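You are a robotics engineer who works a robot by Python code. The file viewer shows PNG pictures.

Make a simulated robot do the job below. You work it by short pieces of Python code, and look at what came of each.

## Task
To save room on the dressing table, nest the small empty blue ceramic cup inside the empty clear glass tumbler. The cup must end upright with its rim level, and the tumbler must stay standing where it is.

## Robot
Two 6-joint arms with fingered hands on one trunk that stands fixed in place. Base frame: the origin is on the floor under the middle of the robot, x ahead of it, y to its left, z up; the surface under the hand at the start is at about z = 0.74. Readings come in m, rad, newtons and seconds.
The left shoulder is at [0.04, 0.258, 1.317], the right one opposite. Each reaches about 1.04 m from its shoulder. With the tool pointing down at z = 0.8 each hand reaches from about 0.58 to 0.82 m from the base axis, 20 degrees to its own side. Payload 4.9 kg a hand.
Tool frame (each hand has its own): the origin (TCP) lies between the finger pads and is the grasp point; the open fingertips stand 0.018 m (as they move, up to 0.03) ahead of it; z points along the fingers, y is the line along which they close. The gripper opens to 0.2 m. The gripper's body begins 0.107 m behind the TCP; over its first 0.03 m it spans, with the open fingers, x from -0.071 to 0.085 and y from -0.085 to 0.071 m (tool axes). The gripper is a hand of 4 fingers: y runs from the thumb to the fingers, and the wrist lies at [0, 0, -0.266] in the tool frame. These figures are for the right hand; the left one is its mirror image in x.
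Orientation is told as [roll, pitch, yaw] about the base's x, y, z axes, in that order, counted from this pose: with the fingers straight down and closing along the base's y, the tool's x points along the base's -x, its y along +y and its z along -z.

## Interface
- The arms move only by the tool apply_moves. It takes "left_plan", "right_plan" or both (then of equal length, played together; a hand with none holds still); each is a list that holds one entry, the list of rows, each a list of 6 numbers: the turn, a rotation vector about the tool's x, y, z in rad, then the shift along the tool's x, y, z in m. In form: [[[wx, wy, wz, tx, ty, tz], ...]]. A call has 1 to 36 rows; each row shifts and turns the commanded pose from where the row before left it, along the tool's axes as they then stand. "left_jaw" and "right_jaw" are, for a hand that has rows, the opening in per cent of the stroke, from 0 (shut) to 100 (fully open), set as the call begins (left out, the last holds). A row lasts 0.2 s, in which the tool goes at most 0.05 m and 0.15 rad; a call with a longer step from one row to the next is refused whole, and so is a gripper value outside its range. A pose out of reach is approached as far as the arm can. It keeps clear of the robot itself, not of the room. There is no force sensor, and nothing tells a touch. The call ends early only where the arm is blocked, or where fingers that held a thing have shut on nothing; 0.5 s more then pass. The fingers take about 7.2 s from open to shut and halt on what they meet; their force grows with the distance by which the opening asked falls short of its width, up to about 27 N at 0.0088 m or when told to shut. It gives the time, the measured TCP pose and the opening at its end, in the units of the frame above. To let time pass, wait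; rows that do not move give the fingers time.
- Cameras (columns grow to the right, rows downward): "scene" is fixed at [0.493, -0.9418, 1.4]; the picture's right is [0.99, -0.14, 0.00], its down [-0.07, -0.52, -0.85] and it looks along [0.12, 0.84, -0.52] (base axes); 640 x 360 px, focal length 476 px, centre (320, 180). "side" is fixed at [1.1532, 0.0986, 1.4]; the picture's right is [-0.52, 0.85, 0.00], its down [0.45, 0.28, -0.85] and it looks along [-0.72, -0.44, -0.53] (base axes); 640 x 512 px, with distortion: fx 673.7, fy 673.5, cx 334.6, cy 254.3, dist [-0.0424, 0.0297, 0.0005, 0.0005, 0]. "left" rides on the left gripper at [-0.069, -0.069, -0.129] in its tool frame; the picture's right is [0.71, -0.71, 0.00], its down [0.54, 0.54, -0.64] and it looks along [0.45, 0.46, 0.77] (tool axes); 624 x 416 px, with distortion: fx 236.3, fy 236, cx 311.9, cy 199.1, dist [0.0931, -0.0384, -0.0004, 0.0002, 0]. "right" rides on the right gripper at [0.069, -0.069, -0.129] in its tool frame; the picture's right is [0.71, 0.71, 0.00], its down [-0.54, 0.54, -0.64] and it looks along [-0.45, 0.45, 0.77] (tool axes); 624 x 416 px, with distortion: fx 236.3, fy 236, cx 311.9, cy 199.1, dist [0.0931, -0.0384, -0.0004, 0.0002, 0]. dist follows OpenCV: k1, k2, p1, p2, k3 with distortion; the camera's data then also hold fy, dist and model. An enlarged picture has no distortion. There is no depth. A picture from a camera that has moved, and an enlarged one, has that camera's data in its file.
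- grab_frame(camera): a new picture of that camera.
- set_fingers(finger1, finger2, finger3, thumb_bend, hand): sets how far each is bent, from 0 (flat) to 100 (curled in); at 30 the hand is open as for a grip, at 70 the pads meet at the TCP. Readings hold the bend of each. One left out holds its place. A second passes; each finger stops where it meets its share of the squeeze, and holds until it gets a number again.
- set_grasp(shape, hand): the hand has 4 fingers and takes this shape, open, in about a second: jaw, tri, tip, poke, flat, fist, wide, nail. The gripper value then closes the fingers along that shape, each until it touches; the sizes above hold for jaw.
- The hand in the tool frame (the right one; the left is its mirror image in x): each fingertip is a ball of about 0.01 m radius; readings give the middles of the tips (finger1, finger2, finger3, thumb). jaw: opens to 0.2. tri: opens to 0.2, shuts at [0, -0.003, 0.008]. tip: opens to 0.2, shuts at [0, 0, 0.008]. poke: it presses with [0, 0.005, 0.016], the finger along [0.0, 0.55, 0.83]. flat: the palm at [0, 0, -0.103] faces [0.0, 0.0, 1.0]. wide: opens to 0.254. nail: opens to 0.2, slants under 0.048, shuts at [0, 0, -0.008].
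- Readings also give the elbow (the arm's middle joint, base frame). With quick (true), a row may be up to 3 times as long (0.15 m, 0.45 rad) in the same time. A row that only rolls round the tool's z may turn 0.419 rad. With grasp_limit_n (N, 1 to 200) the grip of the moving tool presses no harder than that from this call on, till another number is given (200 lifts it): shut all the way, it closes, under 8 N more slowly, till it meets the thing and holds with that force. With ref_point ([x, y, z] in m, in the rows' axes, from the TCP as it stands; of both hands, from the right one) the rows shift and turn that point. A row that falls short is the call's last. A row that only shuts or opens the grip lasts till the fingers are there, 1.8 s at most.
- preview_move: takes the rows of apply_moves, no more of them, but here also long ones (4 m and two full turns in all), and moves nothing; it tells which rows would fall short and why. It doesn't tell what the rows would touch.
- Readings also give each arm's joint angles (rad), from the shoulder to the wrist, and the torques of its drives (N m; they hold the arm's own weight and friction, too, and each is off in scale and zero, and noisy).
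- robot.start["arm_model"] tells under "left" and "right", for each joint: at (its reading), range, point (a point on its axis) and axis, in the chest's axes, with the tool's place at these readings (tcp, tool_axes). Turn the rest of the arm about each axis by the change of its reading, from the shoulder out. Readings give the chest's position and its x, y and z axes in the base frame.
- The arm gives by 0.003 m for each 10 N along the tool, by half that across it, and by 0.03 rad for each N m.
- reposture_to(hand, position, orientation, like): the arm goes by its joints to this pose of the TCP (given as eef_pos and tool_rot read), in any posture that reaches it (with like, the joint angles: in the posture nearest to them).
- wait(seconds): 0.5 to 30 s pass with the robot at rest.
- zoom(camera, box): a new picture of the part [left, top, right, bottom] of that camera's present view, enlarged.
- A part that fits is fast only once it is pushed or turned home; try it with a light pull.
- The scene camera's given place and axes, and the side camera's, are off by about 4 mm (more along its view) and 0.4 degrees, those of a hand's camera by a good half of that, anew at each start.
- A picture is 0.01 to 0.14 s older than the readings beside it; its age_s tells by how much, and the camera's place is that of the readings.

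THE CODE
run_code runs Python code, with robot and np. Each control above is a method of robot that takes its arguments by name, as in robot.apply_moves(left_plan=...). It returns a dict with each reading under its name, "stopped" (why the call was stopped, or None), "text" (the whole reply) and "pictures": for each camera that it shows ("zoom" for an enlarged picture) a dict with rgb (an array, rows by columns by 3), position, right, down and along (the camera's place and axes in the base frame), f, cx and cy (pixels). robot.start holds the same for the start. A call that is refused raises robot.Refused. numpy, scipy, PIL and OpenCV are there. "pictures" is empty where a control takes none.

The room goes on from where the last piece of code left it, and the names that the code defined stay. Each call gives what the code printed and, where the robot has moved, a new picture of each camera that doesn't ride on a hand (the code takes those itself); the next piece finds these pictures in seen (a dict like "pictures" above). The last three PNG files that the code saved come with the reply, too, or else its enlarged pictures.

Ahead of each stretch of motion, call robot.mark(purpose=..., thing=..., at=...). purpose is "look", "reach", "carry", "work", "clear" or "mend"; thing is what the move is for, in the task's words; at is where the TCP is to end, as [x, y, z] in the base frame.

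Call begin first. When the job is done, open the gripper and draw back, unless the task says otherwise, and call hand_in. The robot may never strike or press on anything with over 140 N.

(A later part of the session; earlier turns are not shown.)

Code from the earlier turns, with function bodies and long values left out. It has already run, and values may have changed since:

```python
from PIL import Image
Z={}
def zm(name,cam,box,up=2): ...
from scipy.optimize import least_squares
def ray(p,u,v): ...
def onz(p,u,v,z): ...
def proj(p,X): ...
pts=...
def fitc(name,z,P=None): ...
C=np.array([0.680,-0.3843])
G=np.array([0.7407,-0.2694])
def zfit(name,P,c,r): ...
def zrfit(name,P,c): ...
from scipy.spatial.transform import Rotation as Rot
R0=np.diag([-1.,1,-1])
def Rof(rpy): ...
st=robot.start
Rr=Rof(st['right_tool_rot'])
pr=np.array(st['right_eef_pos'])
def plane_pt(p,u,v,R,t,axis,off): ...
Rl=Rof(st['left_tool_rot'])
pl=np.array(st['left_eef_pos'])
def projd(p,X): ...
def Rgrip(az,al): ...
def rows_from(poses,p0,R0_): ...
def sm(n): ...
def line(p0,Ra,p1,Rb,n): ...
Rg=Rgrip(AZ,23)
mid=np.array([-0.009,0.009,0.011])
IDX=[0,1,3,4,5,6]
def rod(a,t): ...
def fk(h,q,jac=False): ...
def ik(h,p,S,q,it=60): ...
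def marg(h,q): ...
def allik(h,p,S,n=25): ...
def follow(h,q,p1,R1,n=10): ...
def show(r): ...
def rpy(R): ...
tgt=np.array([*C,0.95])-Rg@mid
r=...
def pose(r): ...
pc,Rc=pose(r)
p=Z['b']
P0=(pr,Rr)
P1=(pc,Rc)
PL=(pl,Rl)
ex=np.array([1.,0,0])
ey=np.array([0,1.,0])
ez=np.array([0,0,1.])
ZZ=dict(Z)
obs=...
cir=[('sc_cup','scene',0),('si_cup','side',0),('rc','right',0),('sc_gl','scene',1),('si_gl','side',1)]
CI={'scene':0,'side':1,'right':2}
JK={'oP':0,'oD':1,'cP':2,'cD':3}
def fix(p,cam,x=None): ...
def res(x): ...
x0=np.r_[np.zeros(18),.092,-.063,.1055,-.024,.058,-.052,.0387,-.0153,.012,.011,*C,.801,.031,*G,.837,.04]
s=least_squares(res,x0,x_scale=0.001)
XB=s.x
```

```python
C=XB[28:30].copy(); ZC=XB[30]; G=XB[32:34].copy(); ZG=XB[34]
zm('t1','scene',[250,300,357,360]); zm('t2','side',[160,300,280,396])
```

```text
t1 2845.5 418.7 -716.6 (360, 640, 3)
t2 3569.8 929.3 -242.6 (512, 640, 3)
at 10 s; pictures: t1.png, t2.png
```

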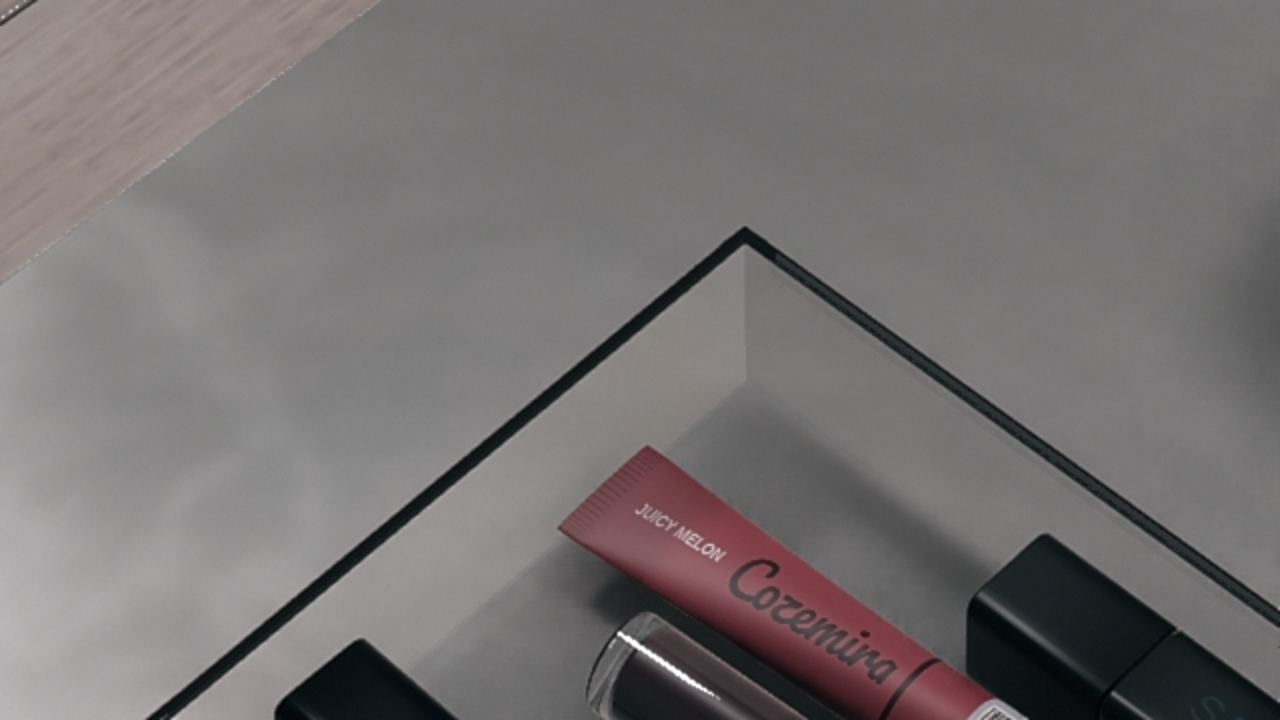

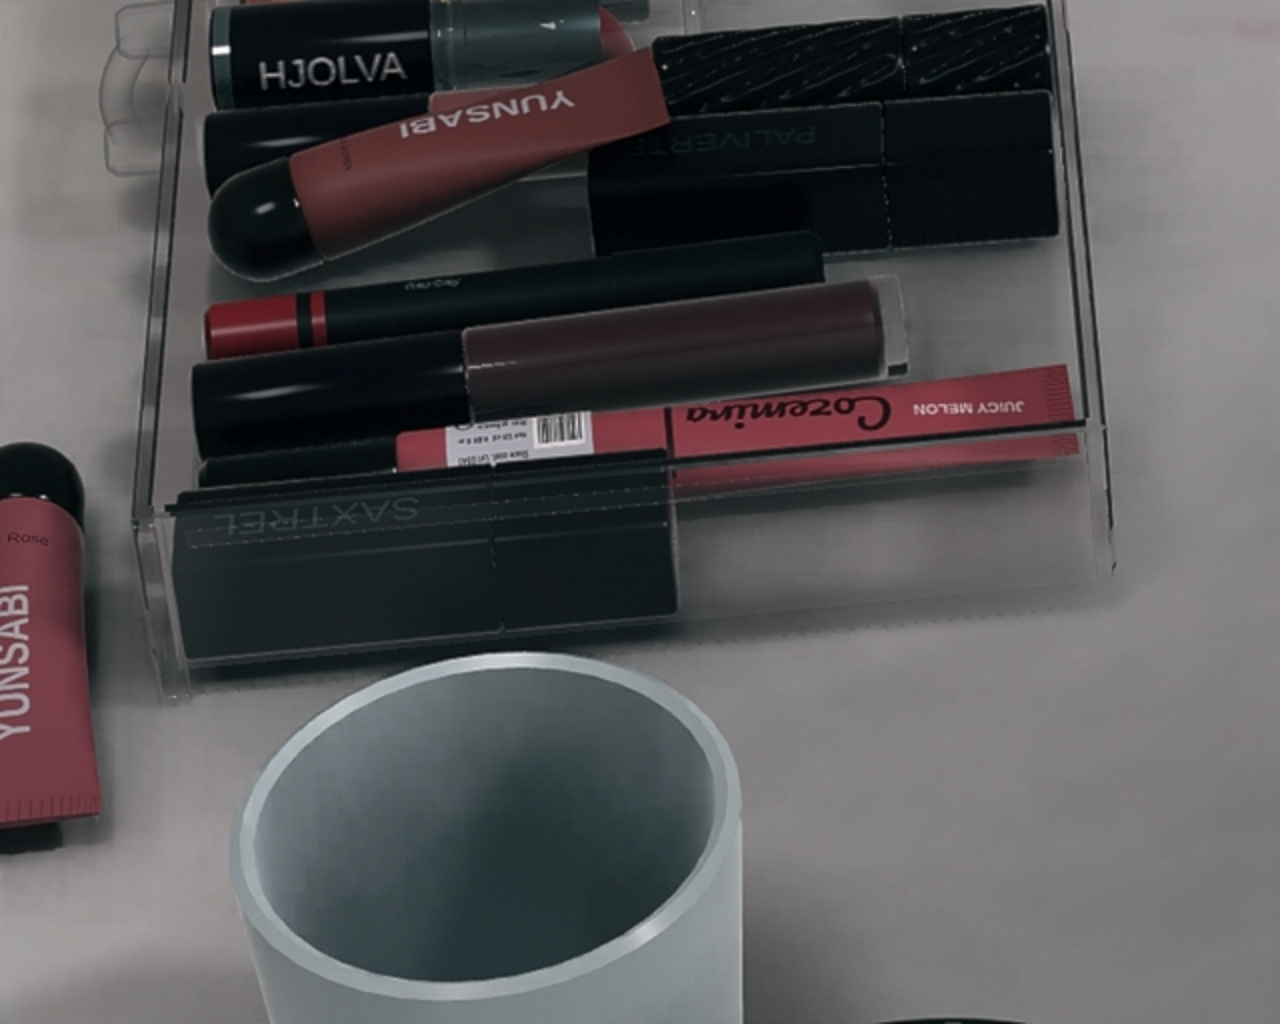

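```python
def tri(L):
    A=np.zeros((3,3));b=np.zeros(3)
    for p,u,v in L:
        d=ray(p,u/2,v/2);M=np.eye(3)-np.outer(d,d);A+=M;b+=M@p['position']
    return np.linalg.solve(A,b)
t1=fix(Z['t1'],'scene');t2=fix(Z['t2'],'side')
Ta=tri([(t1,745,227),(t2,1103,430)]); Tb=onz(t2,133/2,520/2,Ta[2]); print(Ta,Tb,onz(t2,1115/2,600/2,0.7385),onz(t2,158/2,703/2,0.7385),onz(t1,640,612/2,Ta[2]))
mid=np.array([-0.0133,0.0133,0.0017])
edge=Ta+np.linspace(0,1,100)[:,None]*(Tb-Ta)
def idle(t,R):
    o=[]
    for d in (ex,-ey):
        K=np.array([d*0.065+ez*0.008,d*0.079-ez*0.013,d*0.085-ez*0.054])
        for i in (0,1): o+=[t+R@(K[i]+(K[i+1]-K[i])*s) for s in np.linspace(0,1,10)]
    return np.array(o)
for az in (205,212,218):
  for al in (27,30):
    R_=Rgrip(az,al); t=np.array([*C,ZC+0.0054])-R_@mid; I=idle(t,R_)
    print(az,al,np.linalg.norm(I[:,None]-edge,axis=2).min(),I[:,2].min())
Rg=Rgrip(217,29)
wp=[(np.array([*C,ZC+0.005])-Rg@mid,Rg),(np.array([*C,0.92])-Rg@mid,Rg),(np.array([*G,0.92])-Rg@mid,Rg),(np.array([*G,0.81])-Rg@mid,Rg)]
print(robot.preview_move(right_plan=rows_from(wp,pc,Rc))['text'])
```

```text
[ 0.5615 -0.3783  0.7709] [ 0.6447 -0.4778  0.7709] [ 0.5596 -0.3797  0.7385] [ 0.6451 -0.4783  0.7385] [ 0.6237 -0.4533  0.7709]
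205 27 0.010779322680904048 0.7647956140283
205 30 0.009289666328963955 0.7619729146124463
212 27 0.01448705980556665 0.7647956140283
212 30 0.01318728220015085 0.7619729146124463
218 27 0.01926935245688238 0.7647956140283
218 30 0.017946918021473697 0.7619729146124463
every row is in reach
right fingertips at the last pose, as now bent (base frame): [[0.672, -0.262, 0.773], [0.733, -0.258, 0.801], [0.748, -0.278, 0.801], [0.727, -0.335, 0.773]]
at 10 s; pictures: scene, side
```

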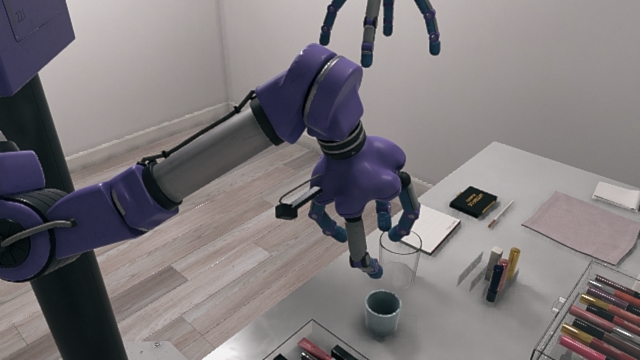

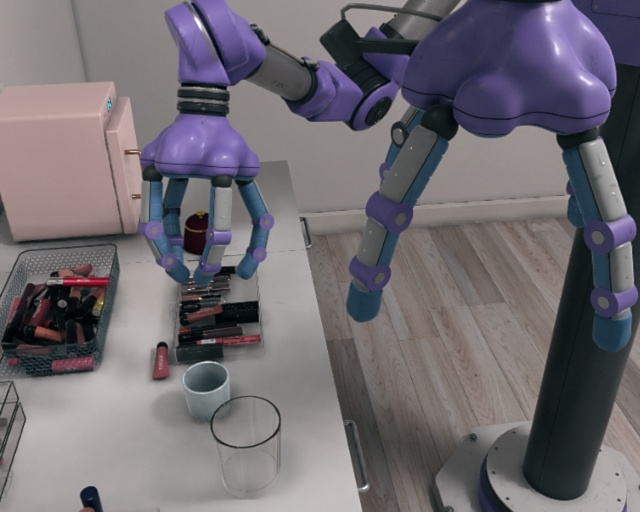

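```python
AZ=220; Rg=Rgrip(AZ,28); dd=np.array([np.cos(np.radians(AZ)),np.sin(np.radians(AZ)),0]); ll=np.cross(ez,dd)
grip=np.array([*C,ZC+0.0054])-Rg@mid
robot.mark(purpose='reach',thing='small blue ceramic cup',at=grip.tolist())
cmd=grip+ez*0.012
r=robot.apply_moves(right_plan=rows_from(line(pc,Rc,cmd,Rg,11),pc,Rc)); show(r)
pc,Rc=pose(r); print(pc+Rc@mid-[*C,ZC], Rot.from_matrix(Rc@Rg.T).as_rotvec())
zm('si2','side',[140,325,270,429]); zm('sc2','scene',[310,265,450,344]); zm('r2','right',[205,110,420,253])
```

```text
None 12.9
  eef_pos [0.6702, -0.3923, 0.8043]
  tool_rot [0.356, -0.337, -0.146]
  width 0.0765
  bend [48.0, 67.0, 67.0, 48.0]
  fingertips [[0.0657, -0.0002, 0.0086], [0.0001, 0.0194, 0.008], [-0.0187, 0.0002, 0.0078], [-0.0002, -0.0648, 0.0078]]
  joint angles [0.33, 0.456, 0.0, 1.368, 1.271, -1.644, -1.089]
  joint torques [23.31, 11.63, -0.75, 15.63, 0.06, 0.75, -0.02]
[ 0.0003 -0.0008  0.0172] [-0.0032  0.0019  0.0021]
si2 3286.4 955.1 -345.3 (512, 640, 3)
sc2 2167.9 46.6 -387.3 (360, 640, 3)
r2 689.7 310.3 257.1 (414, 624, 3)
at 13 s; pictures: scene, side, si2.png, sc2.png, r2.png
```

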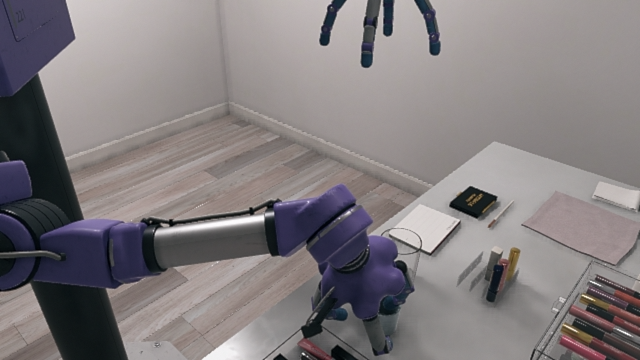

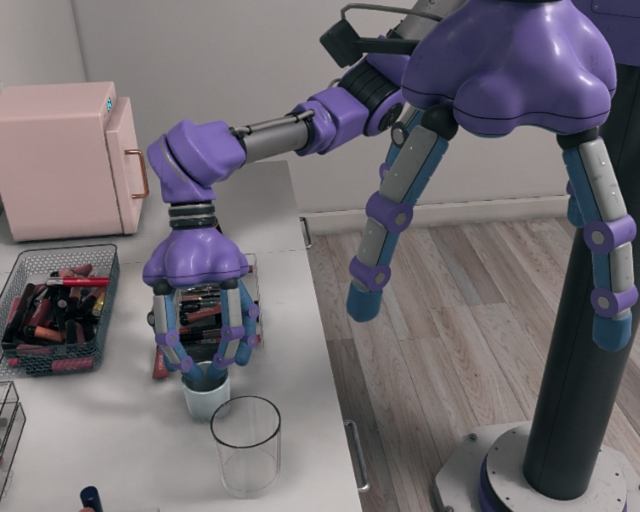

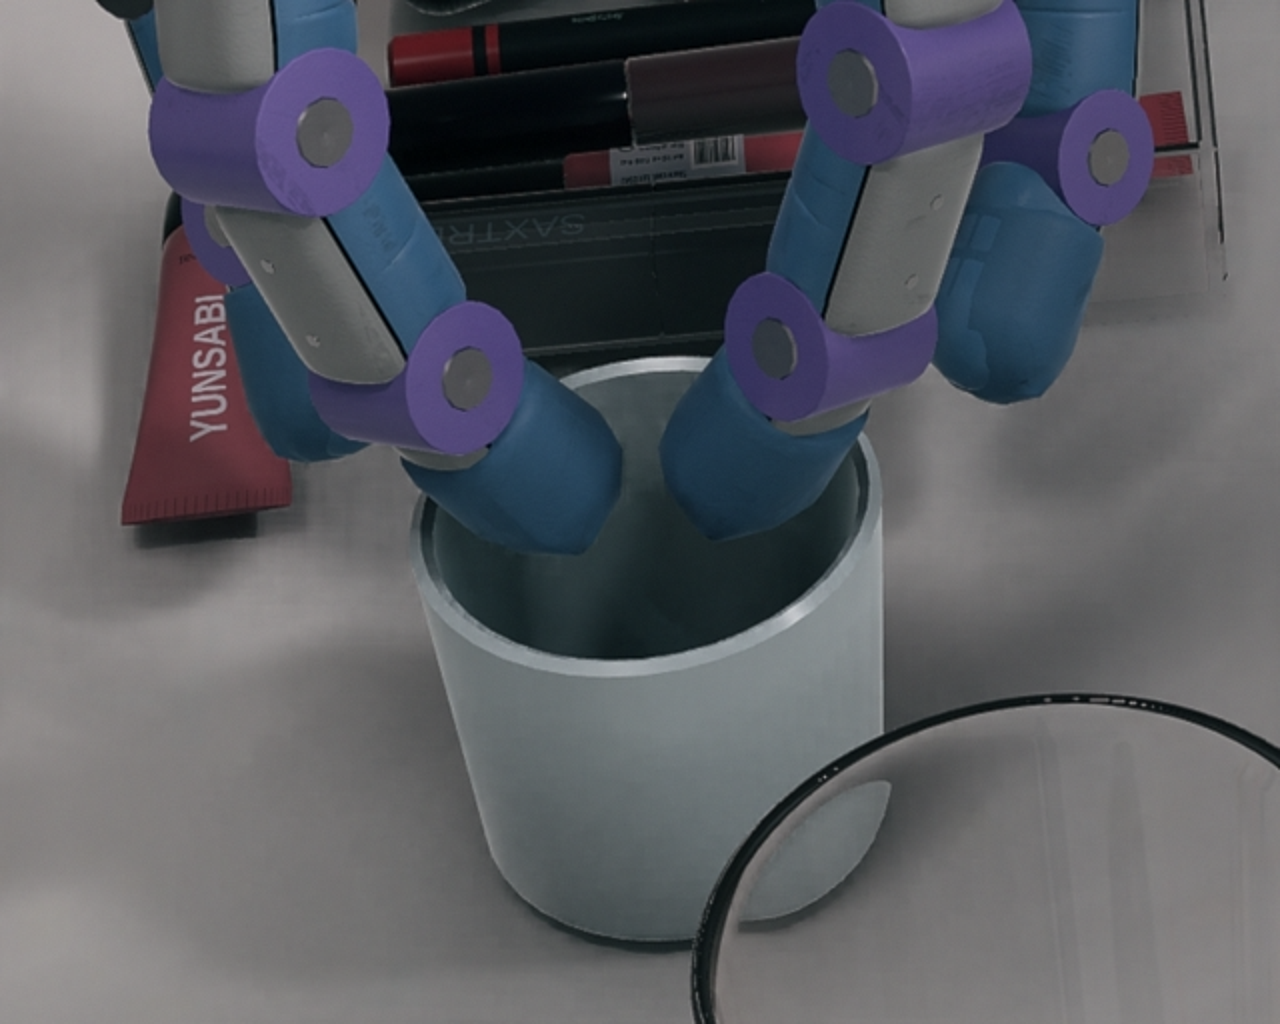

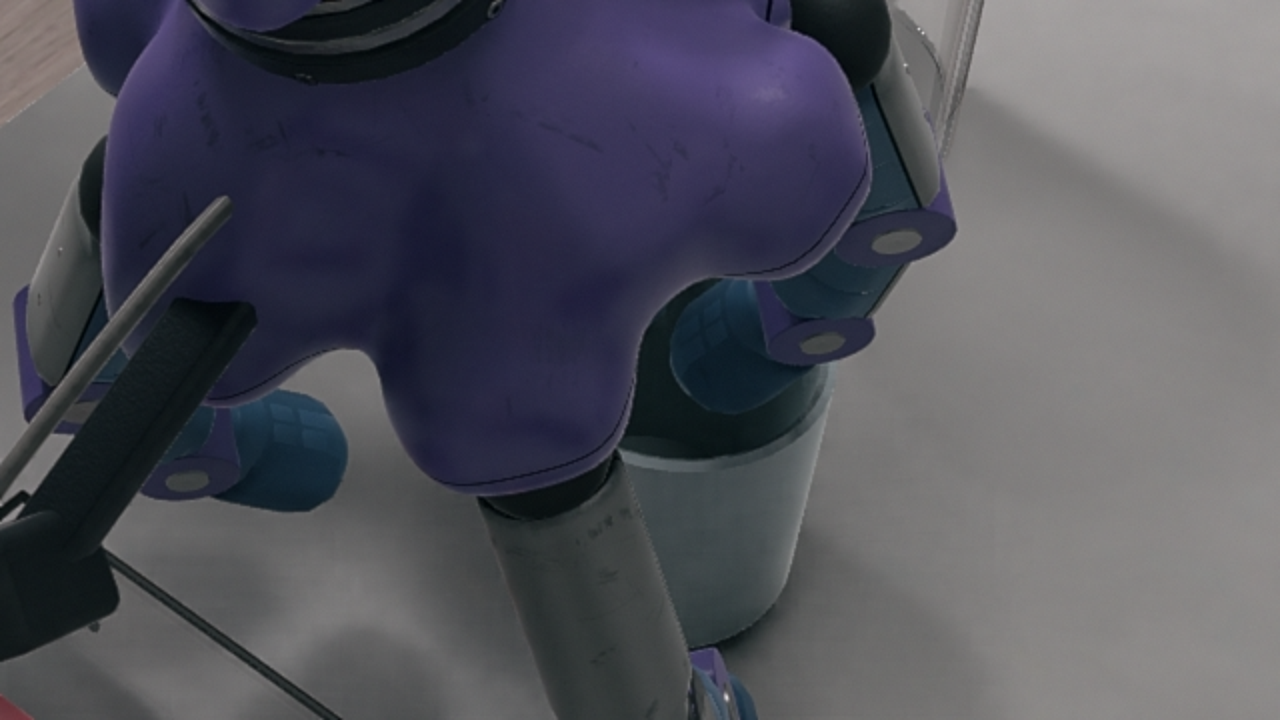

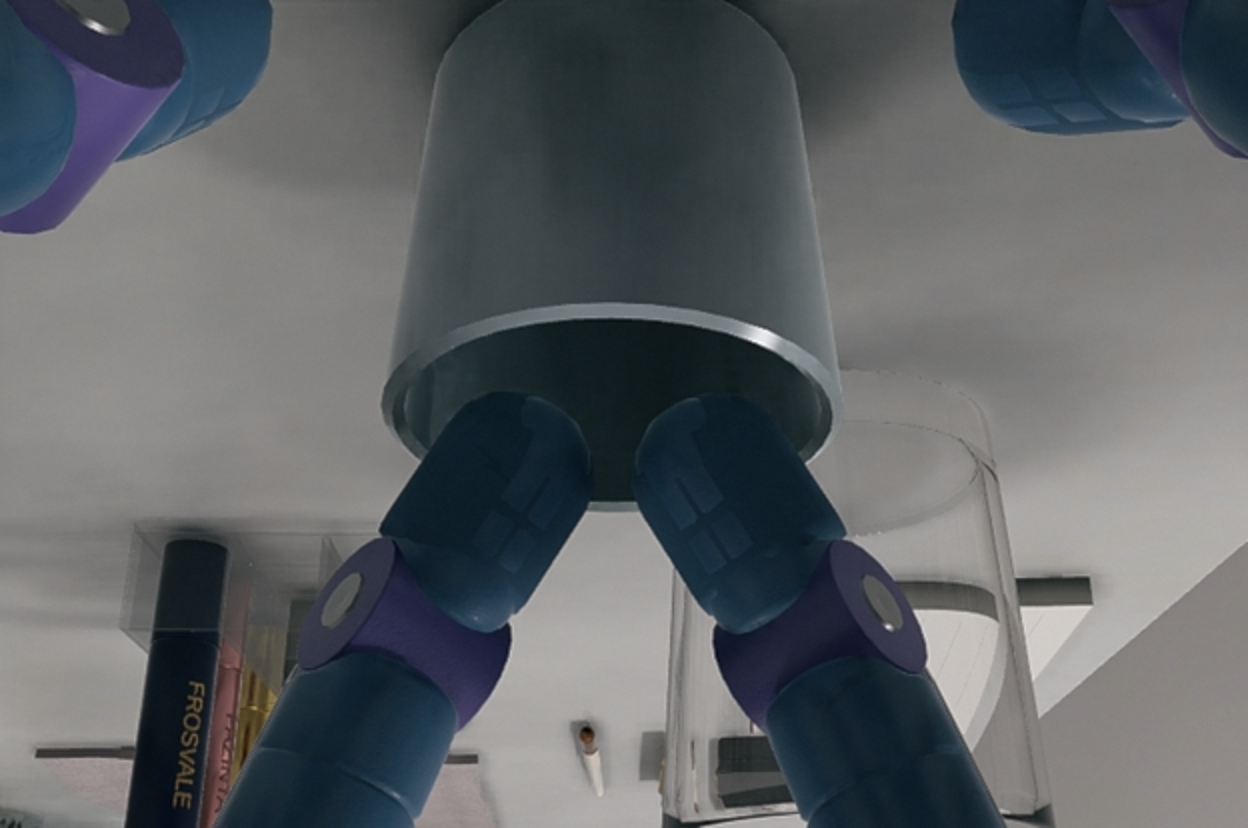

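```python
P2=(pc,Rc); ZZ.update({k:Z[k] for k in ('si2','sc2','r2')})
obs+=[('si2','side',P2,-ex,'cP',ey,325,132),('si2','side',P2,-ex,'cD',ey,468,378),('si2','side',P2,ey,'cP',-ex,852,84),('si2','side',P2,ey,'cD',-ex,774,349),
('sc2','scene',P2,-ex,'cP',-ey,896,241),('sc2','scene',P2,-ex,'cD',-ey,822,343),('r2','right',P2,-ex,'cD',-ey,341,600),('r2','right',P2,ey,'cD',ex,882,603)]
pts['r2']=[(382,410),(410,360),(500,316),(610,302),(720,315),(800,350),(842,410),(820,454),(612,512),(405,448)]
cir.append(('r2','right',0))
s=least_squares(res,XB,x_scale=0.001); XB=s.x
print(XB[18:28]); print(XB[28:].reshape(2,4)); print(np.sqrt(np.diag(np.linalg.inv(s.jac.T@s.jac)))[18:]); print(s.fun.round(1))
for L in ([(fix(Z['si2'],'side'),548,478),(fix(Z['r2'],'right'),512,470),(fix(Z['sc2'],'scene'),732,352)],[(fix(Z['si2'],'side'),736,462),(fix(Z['r2'],'right'),713,472)]):
    print(Rc.T@(tri(L)-pc))
```

```text
[ 0.093  -0.0569  0.1063 -0.0172  0.0571 -0.0453  0.0376 -0.0091  0.011   0.0101]
[[ 0.6831 -0.3807  0.7947  0.0309]
 [ 0.7434 -0.2657  0.8315  0.0399]]
[0.0004 0.0012 0.0004 0.0012 0.0004 0.0012 0.0003 0.0012 0.0003 0.0003 0.0005 0.0004 0.0011 0.0001 0.0005 0.0004 0.001  0.0001]
[ 0.9  1.2  0.3  0.1 -0.3 -1.1  0.1  0.7 -0.  -1.1  0.4 -0.6  0.7  1.6 -0.8  0.   0.  -1.1 -0.4 -0.4 -0.4  0.1  0.3 -0.1  0.2  0.1 -0.2 -0.4  0.  -0.1  0.7  0.1  0.3  0.1 -0.5  0.1 -0.3  0.5  0.2
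 -0.2  0.2  0.1 -0.  -0.1 -0.3 -0.1 -0.5  0.1 -0.2 -0.8  0.6  0.9  0.4  0.2  0.6  0.4  0.3  0.2  0.3  0.5  0.4  0.   0.2  0.2  0.2 -0.2  2.   0.7  1.4  0.8  1.7  0.2  1.8  0.9 -0.   0.2 -0.4  0.
 -0.5  0.1 -0.5 -0.1  0.3  0.8  0.3  0.6 -2.7 -0.5 -3.4 -1.1  0.  -0.1 -0.1 -0.1 -0.1 -0.2 -0.6  0.   0.  -0.1 -0.6  0.3  0.4 -0.4 -0.5  0.1 -0.3  0.3  0.6  0.3 -0.1 -0.5 -0.6 -0.2  0.8  0.5 -0.1
 -0.2  0.3  0.3  0.1  0.4  0.5  0.1 -0.  -0.1  0.  -0.2 -0.4 -0.1  0.2  0.3  0.  -0.   0.1  0.1  0.6 -0.3 -0.6 -0.7 -0.2  1.   0.6 -0.5 -0.7  0.3 -0.7  0.4 -0.5 -0.2 -0.1  0.3  0.2  0.3  0.2  0.1
  0.  -0.3  0.1  0.5  0.2 -0.6 -0.9 -0.2  0.4  0.5  0.1  0.4  0.7  1.  -1. ]
[-0.0186  0.0014  0.01  ]
[-0.0005  0.0198  0.0101]
at 13 s; pictures: none, as the robot has not moved
```

```python
g=robot.grab_frame(camera='right'); print(g['text'])
p=g['pictures']['right']; print(p['position'],Z['r2']['position'], Rc.T@(p['position']-pc), P1[1].T@(Z['rz']['position']-P1[0]), Rr.T@(st['pictures']['right']['position']-pr))
print(Rc.T@p['along'],P1[1].T@Z['rz']['along'],Rr.T@st['pictures']['right']['along'])
```

```text
taken
[ 0.555  -0.4876  0.8734] [ 0.555  -0.4876  0.8734] [ 0.0716 -0.0698 -0.1309] [ 0.0706 -0.0717 -0.1299] [ 0.071  -0.0707 -0.1295]
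[-0.4548  0.4534  0.7666] [-0.455   0.4559  0.7649] [-0.4534  0.4538  0.7671]
at 13 s; pictures: none, as the robot has not moved
```

```python
obs0=list(obs); r2_0=dict(Z['r2'])
def res2(y):
    global obs
    obs=[(o[0],o[1],(P2[0]+y[36:39],P2[1]),*o[3:]) if o[2] is P2 else o for o in obs0]
    ZZ['r2']=fix(r2_0,'scene',y[39:45])
    return np.r_[res(y[:36]),y[36:39]/0.001,y[39:42]/0.0012,y[42:45]/0.002]
s=least_squares(res2,np.r_[XB,np.zeros(9)],x_scale=0.001); y=s.x; XB=y[:36]
print(XB[18:28]); print(XB[28:].reshape(2,4)); print(y[36:]); print(np.abs(s.fun).max())
off=P2[0]+y[36:39]+Rc@mid-XB[28:31]; print('off',off,off@dd,off@ll)
```

```text
[ 0.0931 -0.0566  0.1063 -0.0169  0.0572 -0.045   0.0376 -0.0086  0.011   0.0101]
[[ 0.6832 -0.3803  0.7942  0.0309]
 [ 0.7435 -0.2654  0.8311  0.04  ]]
[-0.0002  0.0006  0.0002 -0.001  -0.0002  0.0004  0.0005 -0.0005 -0.0002]
1.6191659798860087
off [ 0.0001 -0.0001  0.0175] 4.1609647989067556e-05 0.0001438547640505924
at 13 s; pictures: none, as the robot has not moved
```

```python
C=XB[28:30].copy(); ZC=XB[30]; G=XB[32:34].copy(); ZG=XB[34]
def shift(path):
    # path: world offsets from the present commanded pose
    return robot.apply_moves(right_plan=rows_from([(np.array(q),Rg) for q in path],np.zeros(3),Rg))
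r=shift([-ez*0.012*s for s in sm(4)]); show(r)
r=robot.set_fingers(finger2=65.3,finger3=65.3,hand='right'); show(r)
zm('si3','side',[140,325,270,429]); zm('r3','right',[205,110,420,253])
```

```text
None 14.2
  eef_pos [0.6683, -0.3921, 0.7919]
  tool_rot [0.355, -0.336, -0.148]
  width 0.0765
  bend [48.0, 67.0, 67.0, 48.0]
  fingertips [[0.0657, -0.0002, 0.0086], [0.0001, 0.0194, 0.008], [-0.0187, 0.0002, 0.0078], [-0.0002, -0.0648, 0.0078]]
  joint angles [0.325, 0.447, 0.0, 1.347, 1.251, -1.614, -1.115]
  joint torques [22.6, 11.17, -0.12, 15.2, -0.02, 0.79, 0.02]
None 15.3
  eef_pos [0.669, -0.3921, 0.7944]
  tool_rot [0.357, -0.34, -0.15]
  width 0.0765
  bend [48.0, 65.0, 64.0, 48.0]
  fingertips [[0.0657, -0.0002, 0.0086], [-0.0007, 0.0222, 0.0085], [-0.0231, 0.0009, 0.0098], [-0.0002, -0.0648, 0.0078]]
  joint angles [0.323, 0.449, 0.0, 1.353, 1.255, -1.614, -1.114]
  joint torques [20.04, 10.21, -0.66, 13.12, 0.09, 0.57, -0.05]
si3 3286.4 955.1 -345.3 (512, 640, 3)
r3 689.7 310.3 257.1 (414, 624, 3)
at 15 s; pictures: scene, side, si3.png, r3.png
```

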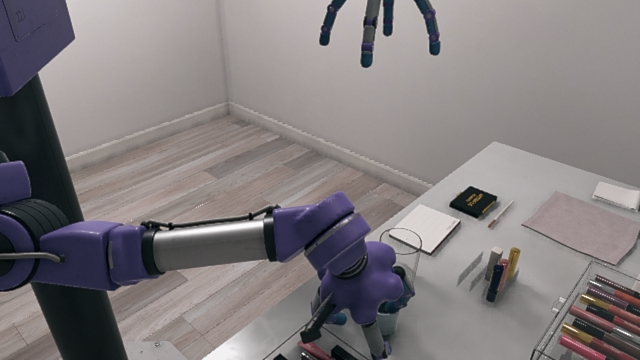

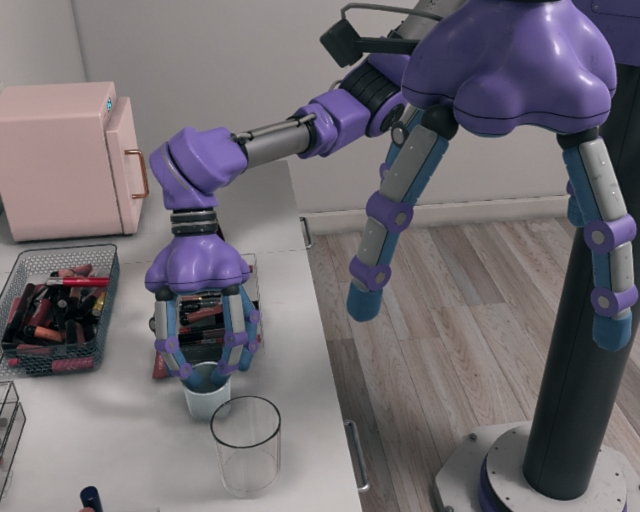

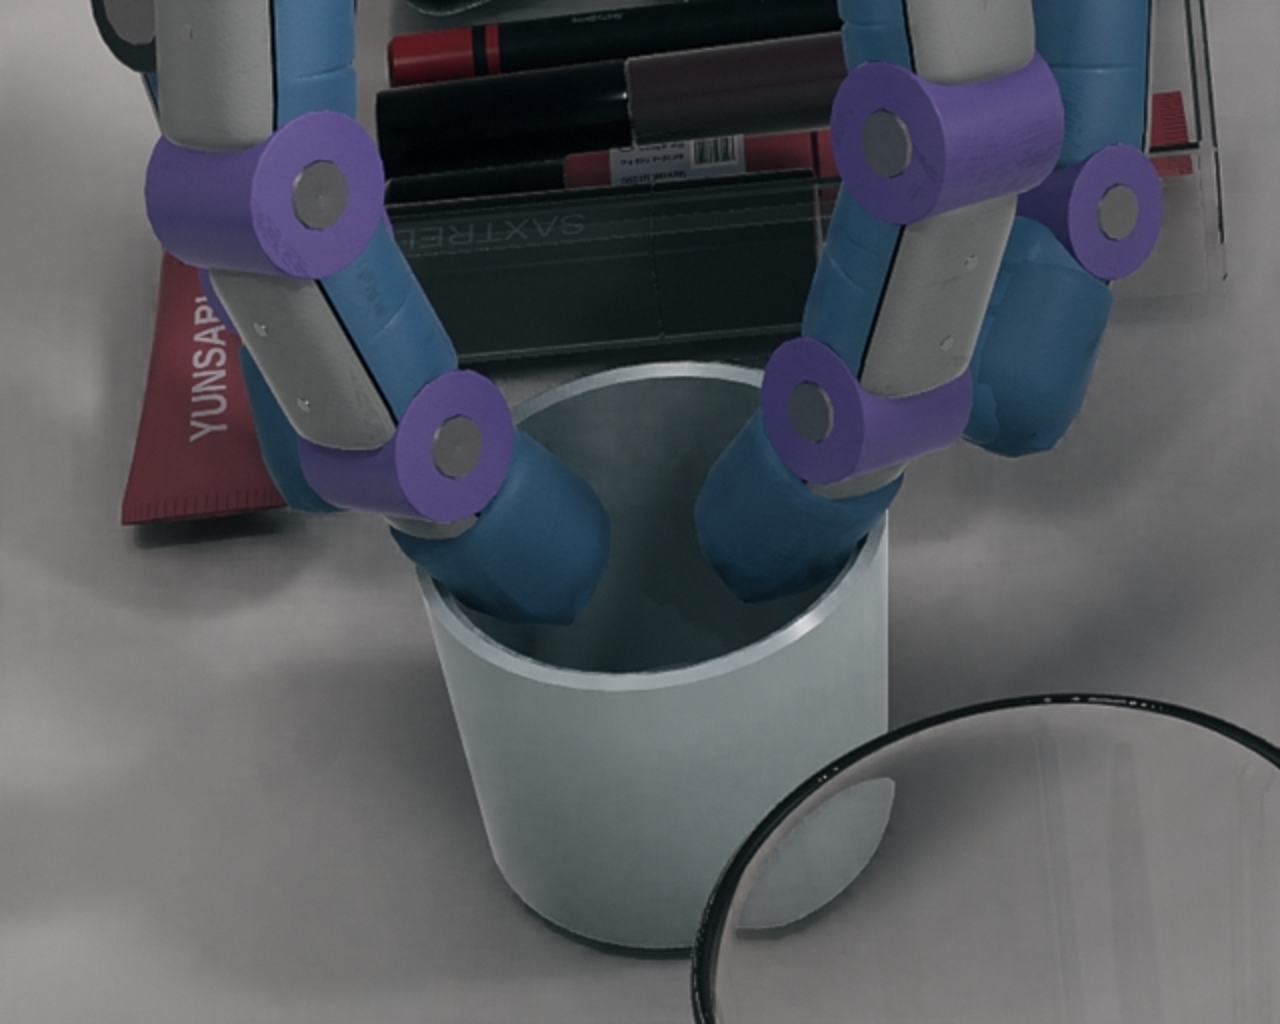

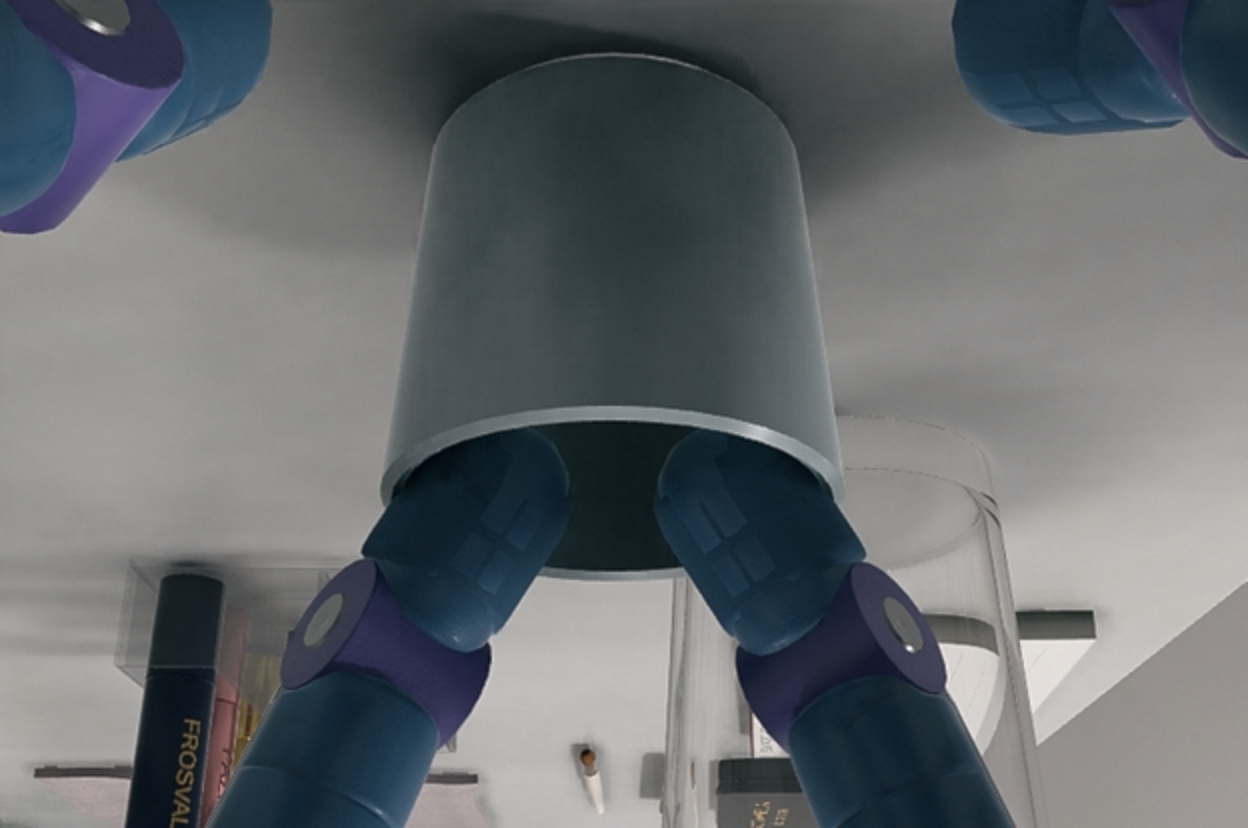

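```python
place=np.array([*G,ZC+0.012+0.007])-Rg@mid
robot.mark(purpose='carry',thing='small blue ceramic cup',at=place.tolist())
r=shift([ez*0.012*s for s in sm(5)]); show(r)
zm('si4','side',[140,325,270,429]); zm('r4','right',[205,110,420,253])
```

```text
None 16.6
  eef_pos [0.6706, -0.3918, 0.8043]
  tool_rot [0.355, -0.337, -0.15]
  width 0.0765
  bend [48.0, 65.0, 65.0, 48.0]
  fingertips [[0.0657, -0.0002, 0.0086], [-0.0012, 0.0218, 0.0078], [-0.0217, -0.0004, 0.0077], [-0.0002, -0.0648, 0.0078]]
  joint angles [0.326, 0.456, 0.0, 1.374, 1.269, -1.642, -1.086]
  joint torques [22.73, 12.52, -0.87, 14.37, 0.23, 0.7, 0.07]
si4 3286.4 955.1 -345.3 (512, 640, 3)
r4 689.7 310.3 257.1 (414, 624, 3)
at 17 s; pictures: scene, side, si4.png, r4.png
```

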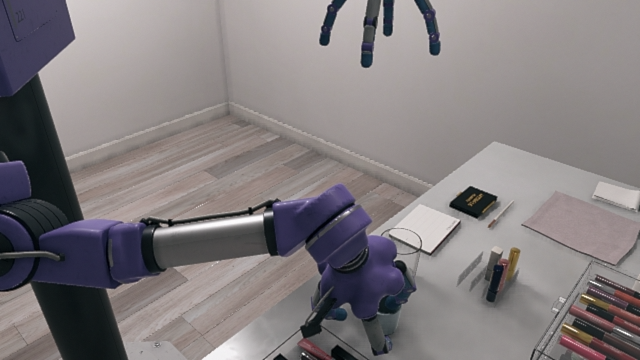

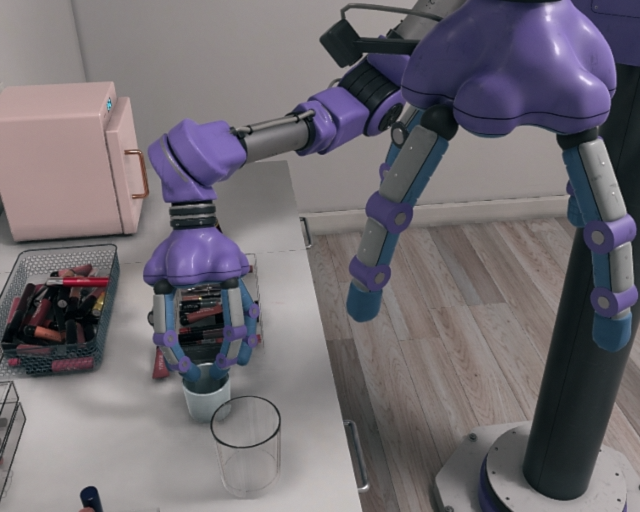

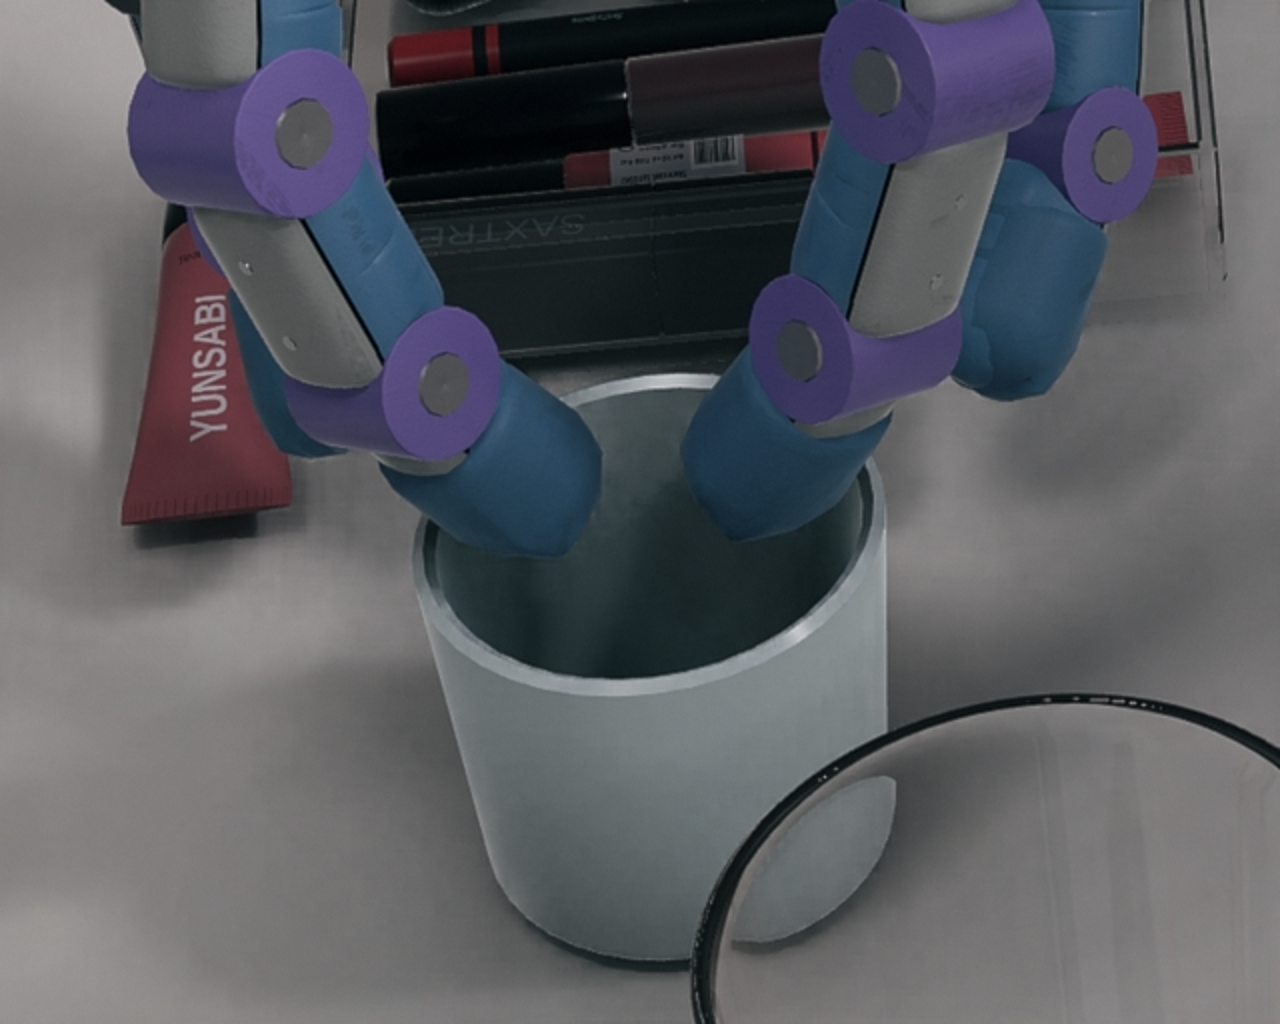

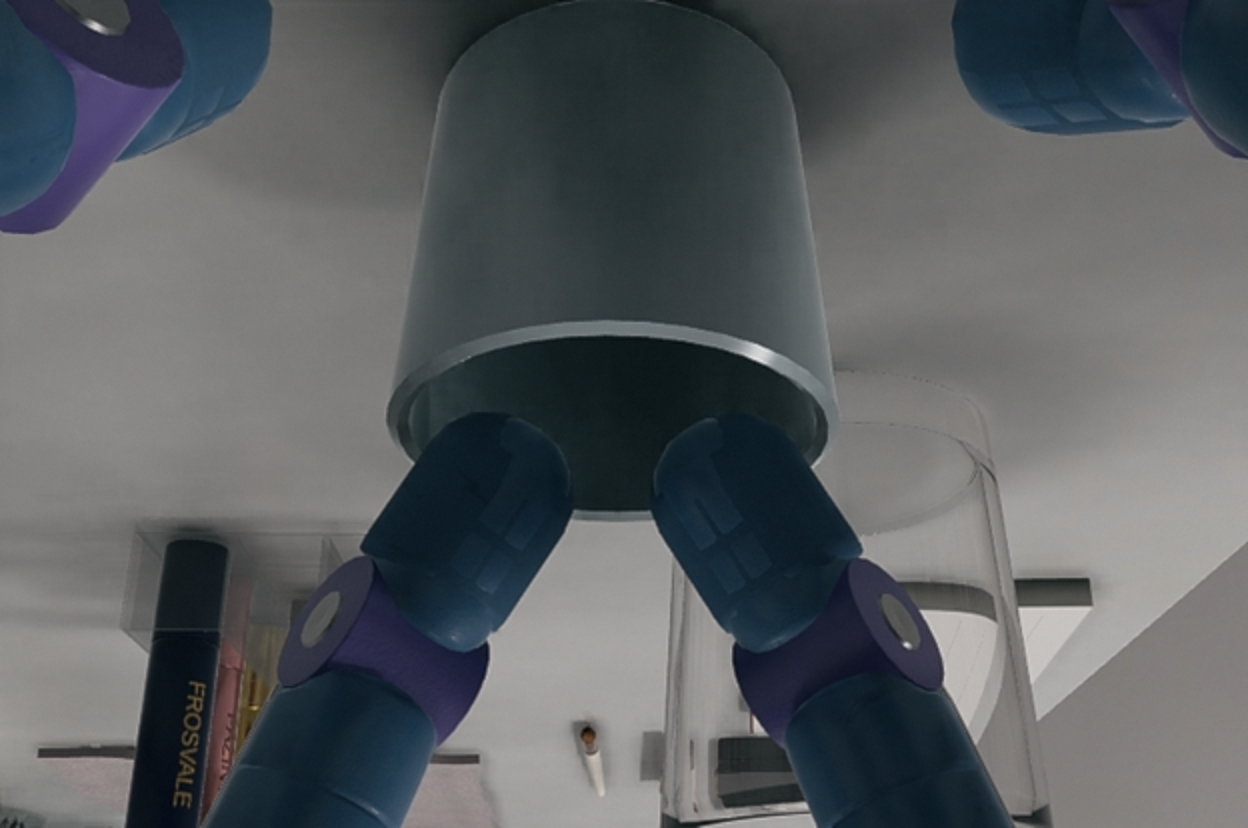

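```python
def fitz(p,P,z):
    Q=np.array([onz(p,u/2,v/2,z) for u,v in P])[:,:2]
    s=least_squares(lambda c:np.hypot(*(Q-c[:2]).T)-c[2],[*Q.mean(0),0.03]); return s.x,np.abs(s.fun).max()
a=fitz(fix(Z['si4'],'side'),[(414,565),(425,610),(470,660),(540,689),(612,696),(700,686),(790,650),(860,590),(887,520),(875,460),(675,373),(600,384)],ZC)
b=fitz(fix(Z['r4'],'right'),[(387,418),(420,372),(500,335),(610,320),(720,333),(800,368),(838,420),(612,520)],ZC)
print(a,b,C)
C1=a[0][:2]; pc,Rc=pose(r); qc=np.array(r['right_joint angles'])[IDX]
def Rpinch(az,al):
    az=np.radians(az); d=np.array([np.cos(az),np.sin(az),0])
    return Rot.from_rotvec(np.cross(ez,d)*np.radians(al)).as_matrix()@Rof([0,0,az-1.5*np.pi]),d
tipz=np.array([0,0,0.0085])
for az in (265,250,235,220):
    R_,d=Rpinch(az,6); q=qc; o=[]
    for x in (np.r_[C1,ZC-0.007]+d*0.029,np.r_[C1,0.90]+d*0.029,np.r_[G,0.90]+d*0.029,np.r_[G,0.80]+d*0.035):
        if q is not None: q,mm=follow('right',q,x-R_@tipz,R_); o.append(None if q is None else q.round(2).tolist())
    print(az,o)
```

```text
(array([ 0.6856, -0.3777,  0.031 ]), np.float64(0.00023905226579977457)) (array([ 0.6858, -0.3758,  0.0311]), np.float64(0.00046815604426893656)) [ 0.6832 -0.3803]
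265 [[0.67, 0.29, 0.97, 1.02, -2.05, -0.95], [0.72, 0.32, 1.17, 1.31, -2.45, -0.63], [0.88, 0.1, 0.95, 1.01, -2.3, -0.68], [0.85, 0.1, 0.74, 0.8, -1.94, -0.93]]
250 [[0.61, 0.3, 1.06, 1.04, -2.05, -0.66], [0.67, 0.33, 1.24, 1.33, -2.45, -0.35], [0.82, 0.1, 1.04, 1.03, -2.32, -0.39], [0.78, 0.1, 0.87, 0.82, -1.98, -0.63]]
235 [[0.56, 0.3, 1.14, 1.04, -2.05, -0.38], [0.63, 0.34, 1.31, 1.33, -2.45, -0.07], [0.78, 0.09, 1.12, 1.03, -2.33, -0.11], [0.72, 0.1, 0.97, 0.82, -2.0, -0.34]]
220 [[0.52, 0.29, 1.2, 1.02, -2.05, -0.1], [0.6, 0.33, 1.37, 1.32, -2.45, 0.21], [0.74, 0.08, 1.18, 1.01, -2.34, 0.16], [0.67, 0.08, 1.05, 0.8, -2.01, -0.06]]
at 17 s; pictures: none, as the robot has not moved
```

```python
Rp,dp=Rpinch(265,6.5)
pinch=np.r_[C1,ZC-0.007]+dp*0.0288-Rp@tipz
path=line(pc,Rc,pinch,Rp,8)
for t,R in [(pc,Rc)]+path:
    o=[]
    for X in ([0.065,0,.008],[0,.022,.008],[-0.065,0,.008],[0,-0.035,.008]):
        w=t+R@np.array(X); o+=[np.hypot(*(w[:2]-C1)),w[2]-ZC]
    print(np.array(o))
```

```text
[ 0.0728 -0.0185  0.0147  0.0102  0.0528  0.0245  0.0466 -0.0085]
[ 0.0728 -0.0181  0.0139  0.0096  0.0537  0.0232  0.0474 -0.0086]
[ 0.0727 -0.0169  0.0117  0.0079  0.056   0.0197  0.0493 -0.009 ]
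[ 0.0725 -0.0151  0.0089  0.0056  0.0591  0.0148  0.052  -0.0094]
[ 0.0722 -0.0129  0.0059  0.003   0.0626  0.0091  0.0551 -0.0098]
[ 0.0719 -0.0107  0.0042  0.0004  0.0658  0.0034  0.0582 -0.0101]
[ 0.0715 -0.0086  0.0049 -0.0018  0.0686 -0.0016  0.061  -0.0103]
[ 0.0712 -0.0071  0.0063 -0.0034  0.0704 -0.0052  0.0629 -0.0104]
[ 0.0711 -0.0065  0.007  -0.004   0.0711 -0.0065  0.0636 -0.0105]
at 17 s; pictures: none, as the robot has not moved
```

```python
robot.mark(purpose='mend',thing='small blue ceramic cup',at=pinch.tolist())
r=robot.set_fingers(finger2=60.5,finger3=48,thumb_bend=60.5,hand='right')
r=robot.apply_moves(right_plan=rows_from(path,pc,Rc),grasp_limit_n=15); show(r)
r=robot.set_fingers(finger2=72,thumb_bend=72,hand='right'); show(r)
zm('si5','side',[140,325,270,429]); zm('sc5','scene',[310,275,450,354]); zm('r5','right',[205,100,420,243])
```

```text
None 20.0
  eef_pos [0.6819, -0.4082, 0.7968]
  tool_rot [0.118, -0.001, -0.085]
  width 0.0585
  bend [48.0, 60.0, 48.0, 60.0]
  fingertips [[0.0657, -0.0002, 0.0086], [0.0003, 0.0338, 0.008], [-0.0638, -0.0004, 0.0089], [0.0001, -0.0352, 0.0081]]
  joint angles [0.665, 0.295, 0.0, 0.976, 1.038, -2.054, -0.946]
  joint torques [29.01, 7.66, -1.43, 14.86, -0.33, 0.19, -0.11]
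None 21.2
  eef_pos [0.6818, -0.4082, 0.7967]
  tool_rot [0.118, -0.001, -0.085]
  width 0.0508
  bend [48.0, 65.0, 48.0, 69.0]
  fingertips [[0.0657, -0.0002, 0.0086], [0.0, 0.0225, 0.0091], [-0.0638, -0.0004, 0.0089], [0.0, -0.0114, 0.0085]]
  joint angles [0.663, 0.295, 0.0, 0.977, 1.038, -2.054, -0.948]
  joint torques [30.11, 8.19, -0.83, 15.32, -0.13, 0.21, 0.03]
si5 3286.4 955.1 -345.3 (512, 640, 3)
sc5 2167.9 46.6 -432.9 (360, 640, 3)
r5 691.0 310.2 285.6 (414, 624, 3)
at 21 s; pictures: scene, side, si5.png, sc5.png, r5.png
```

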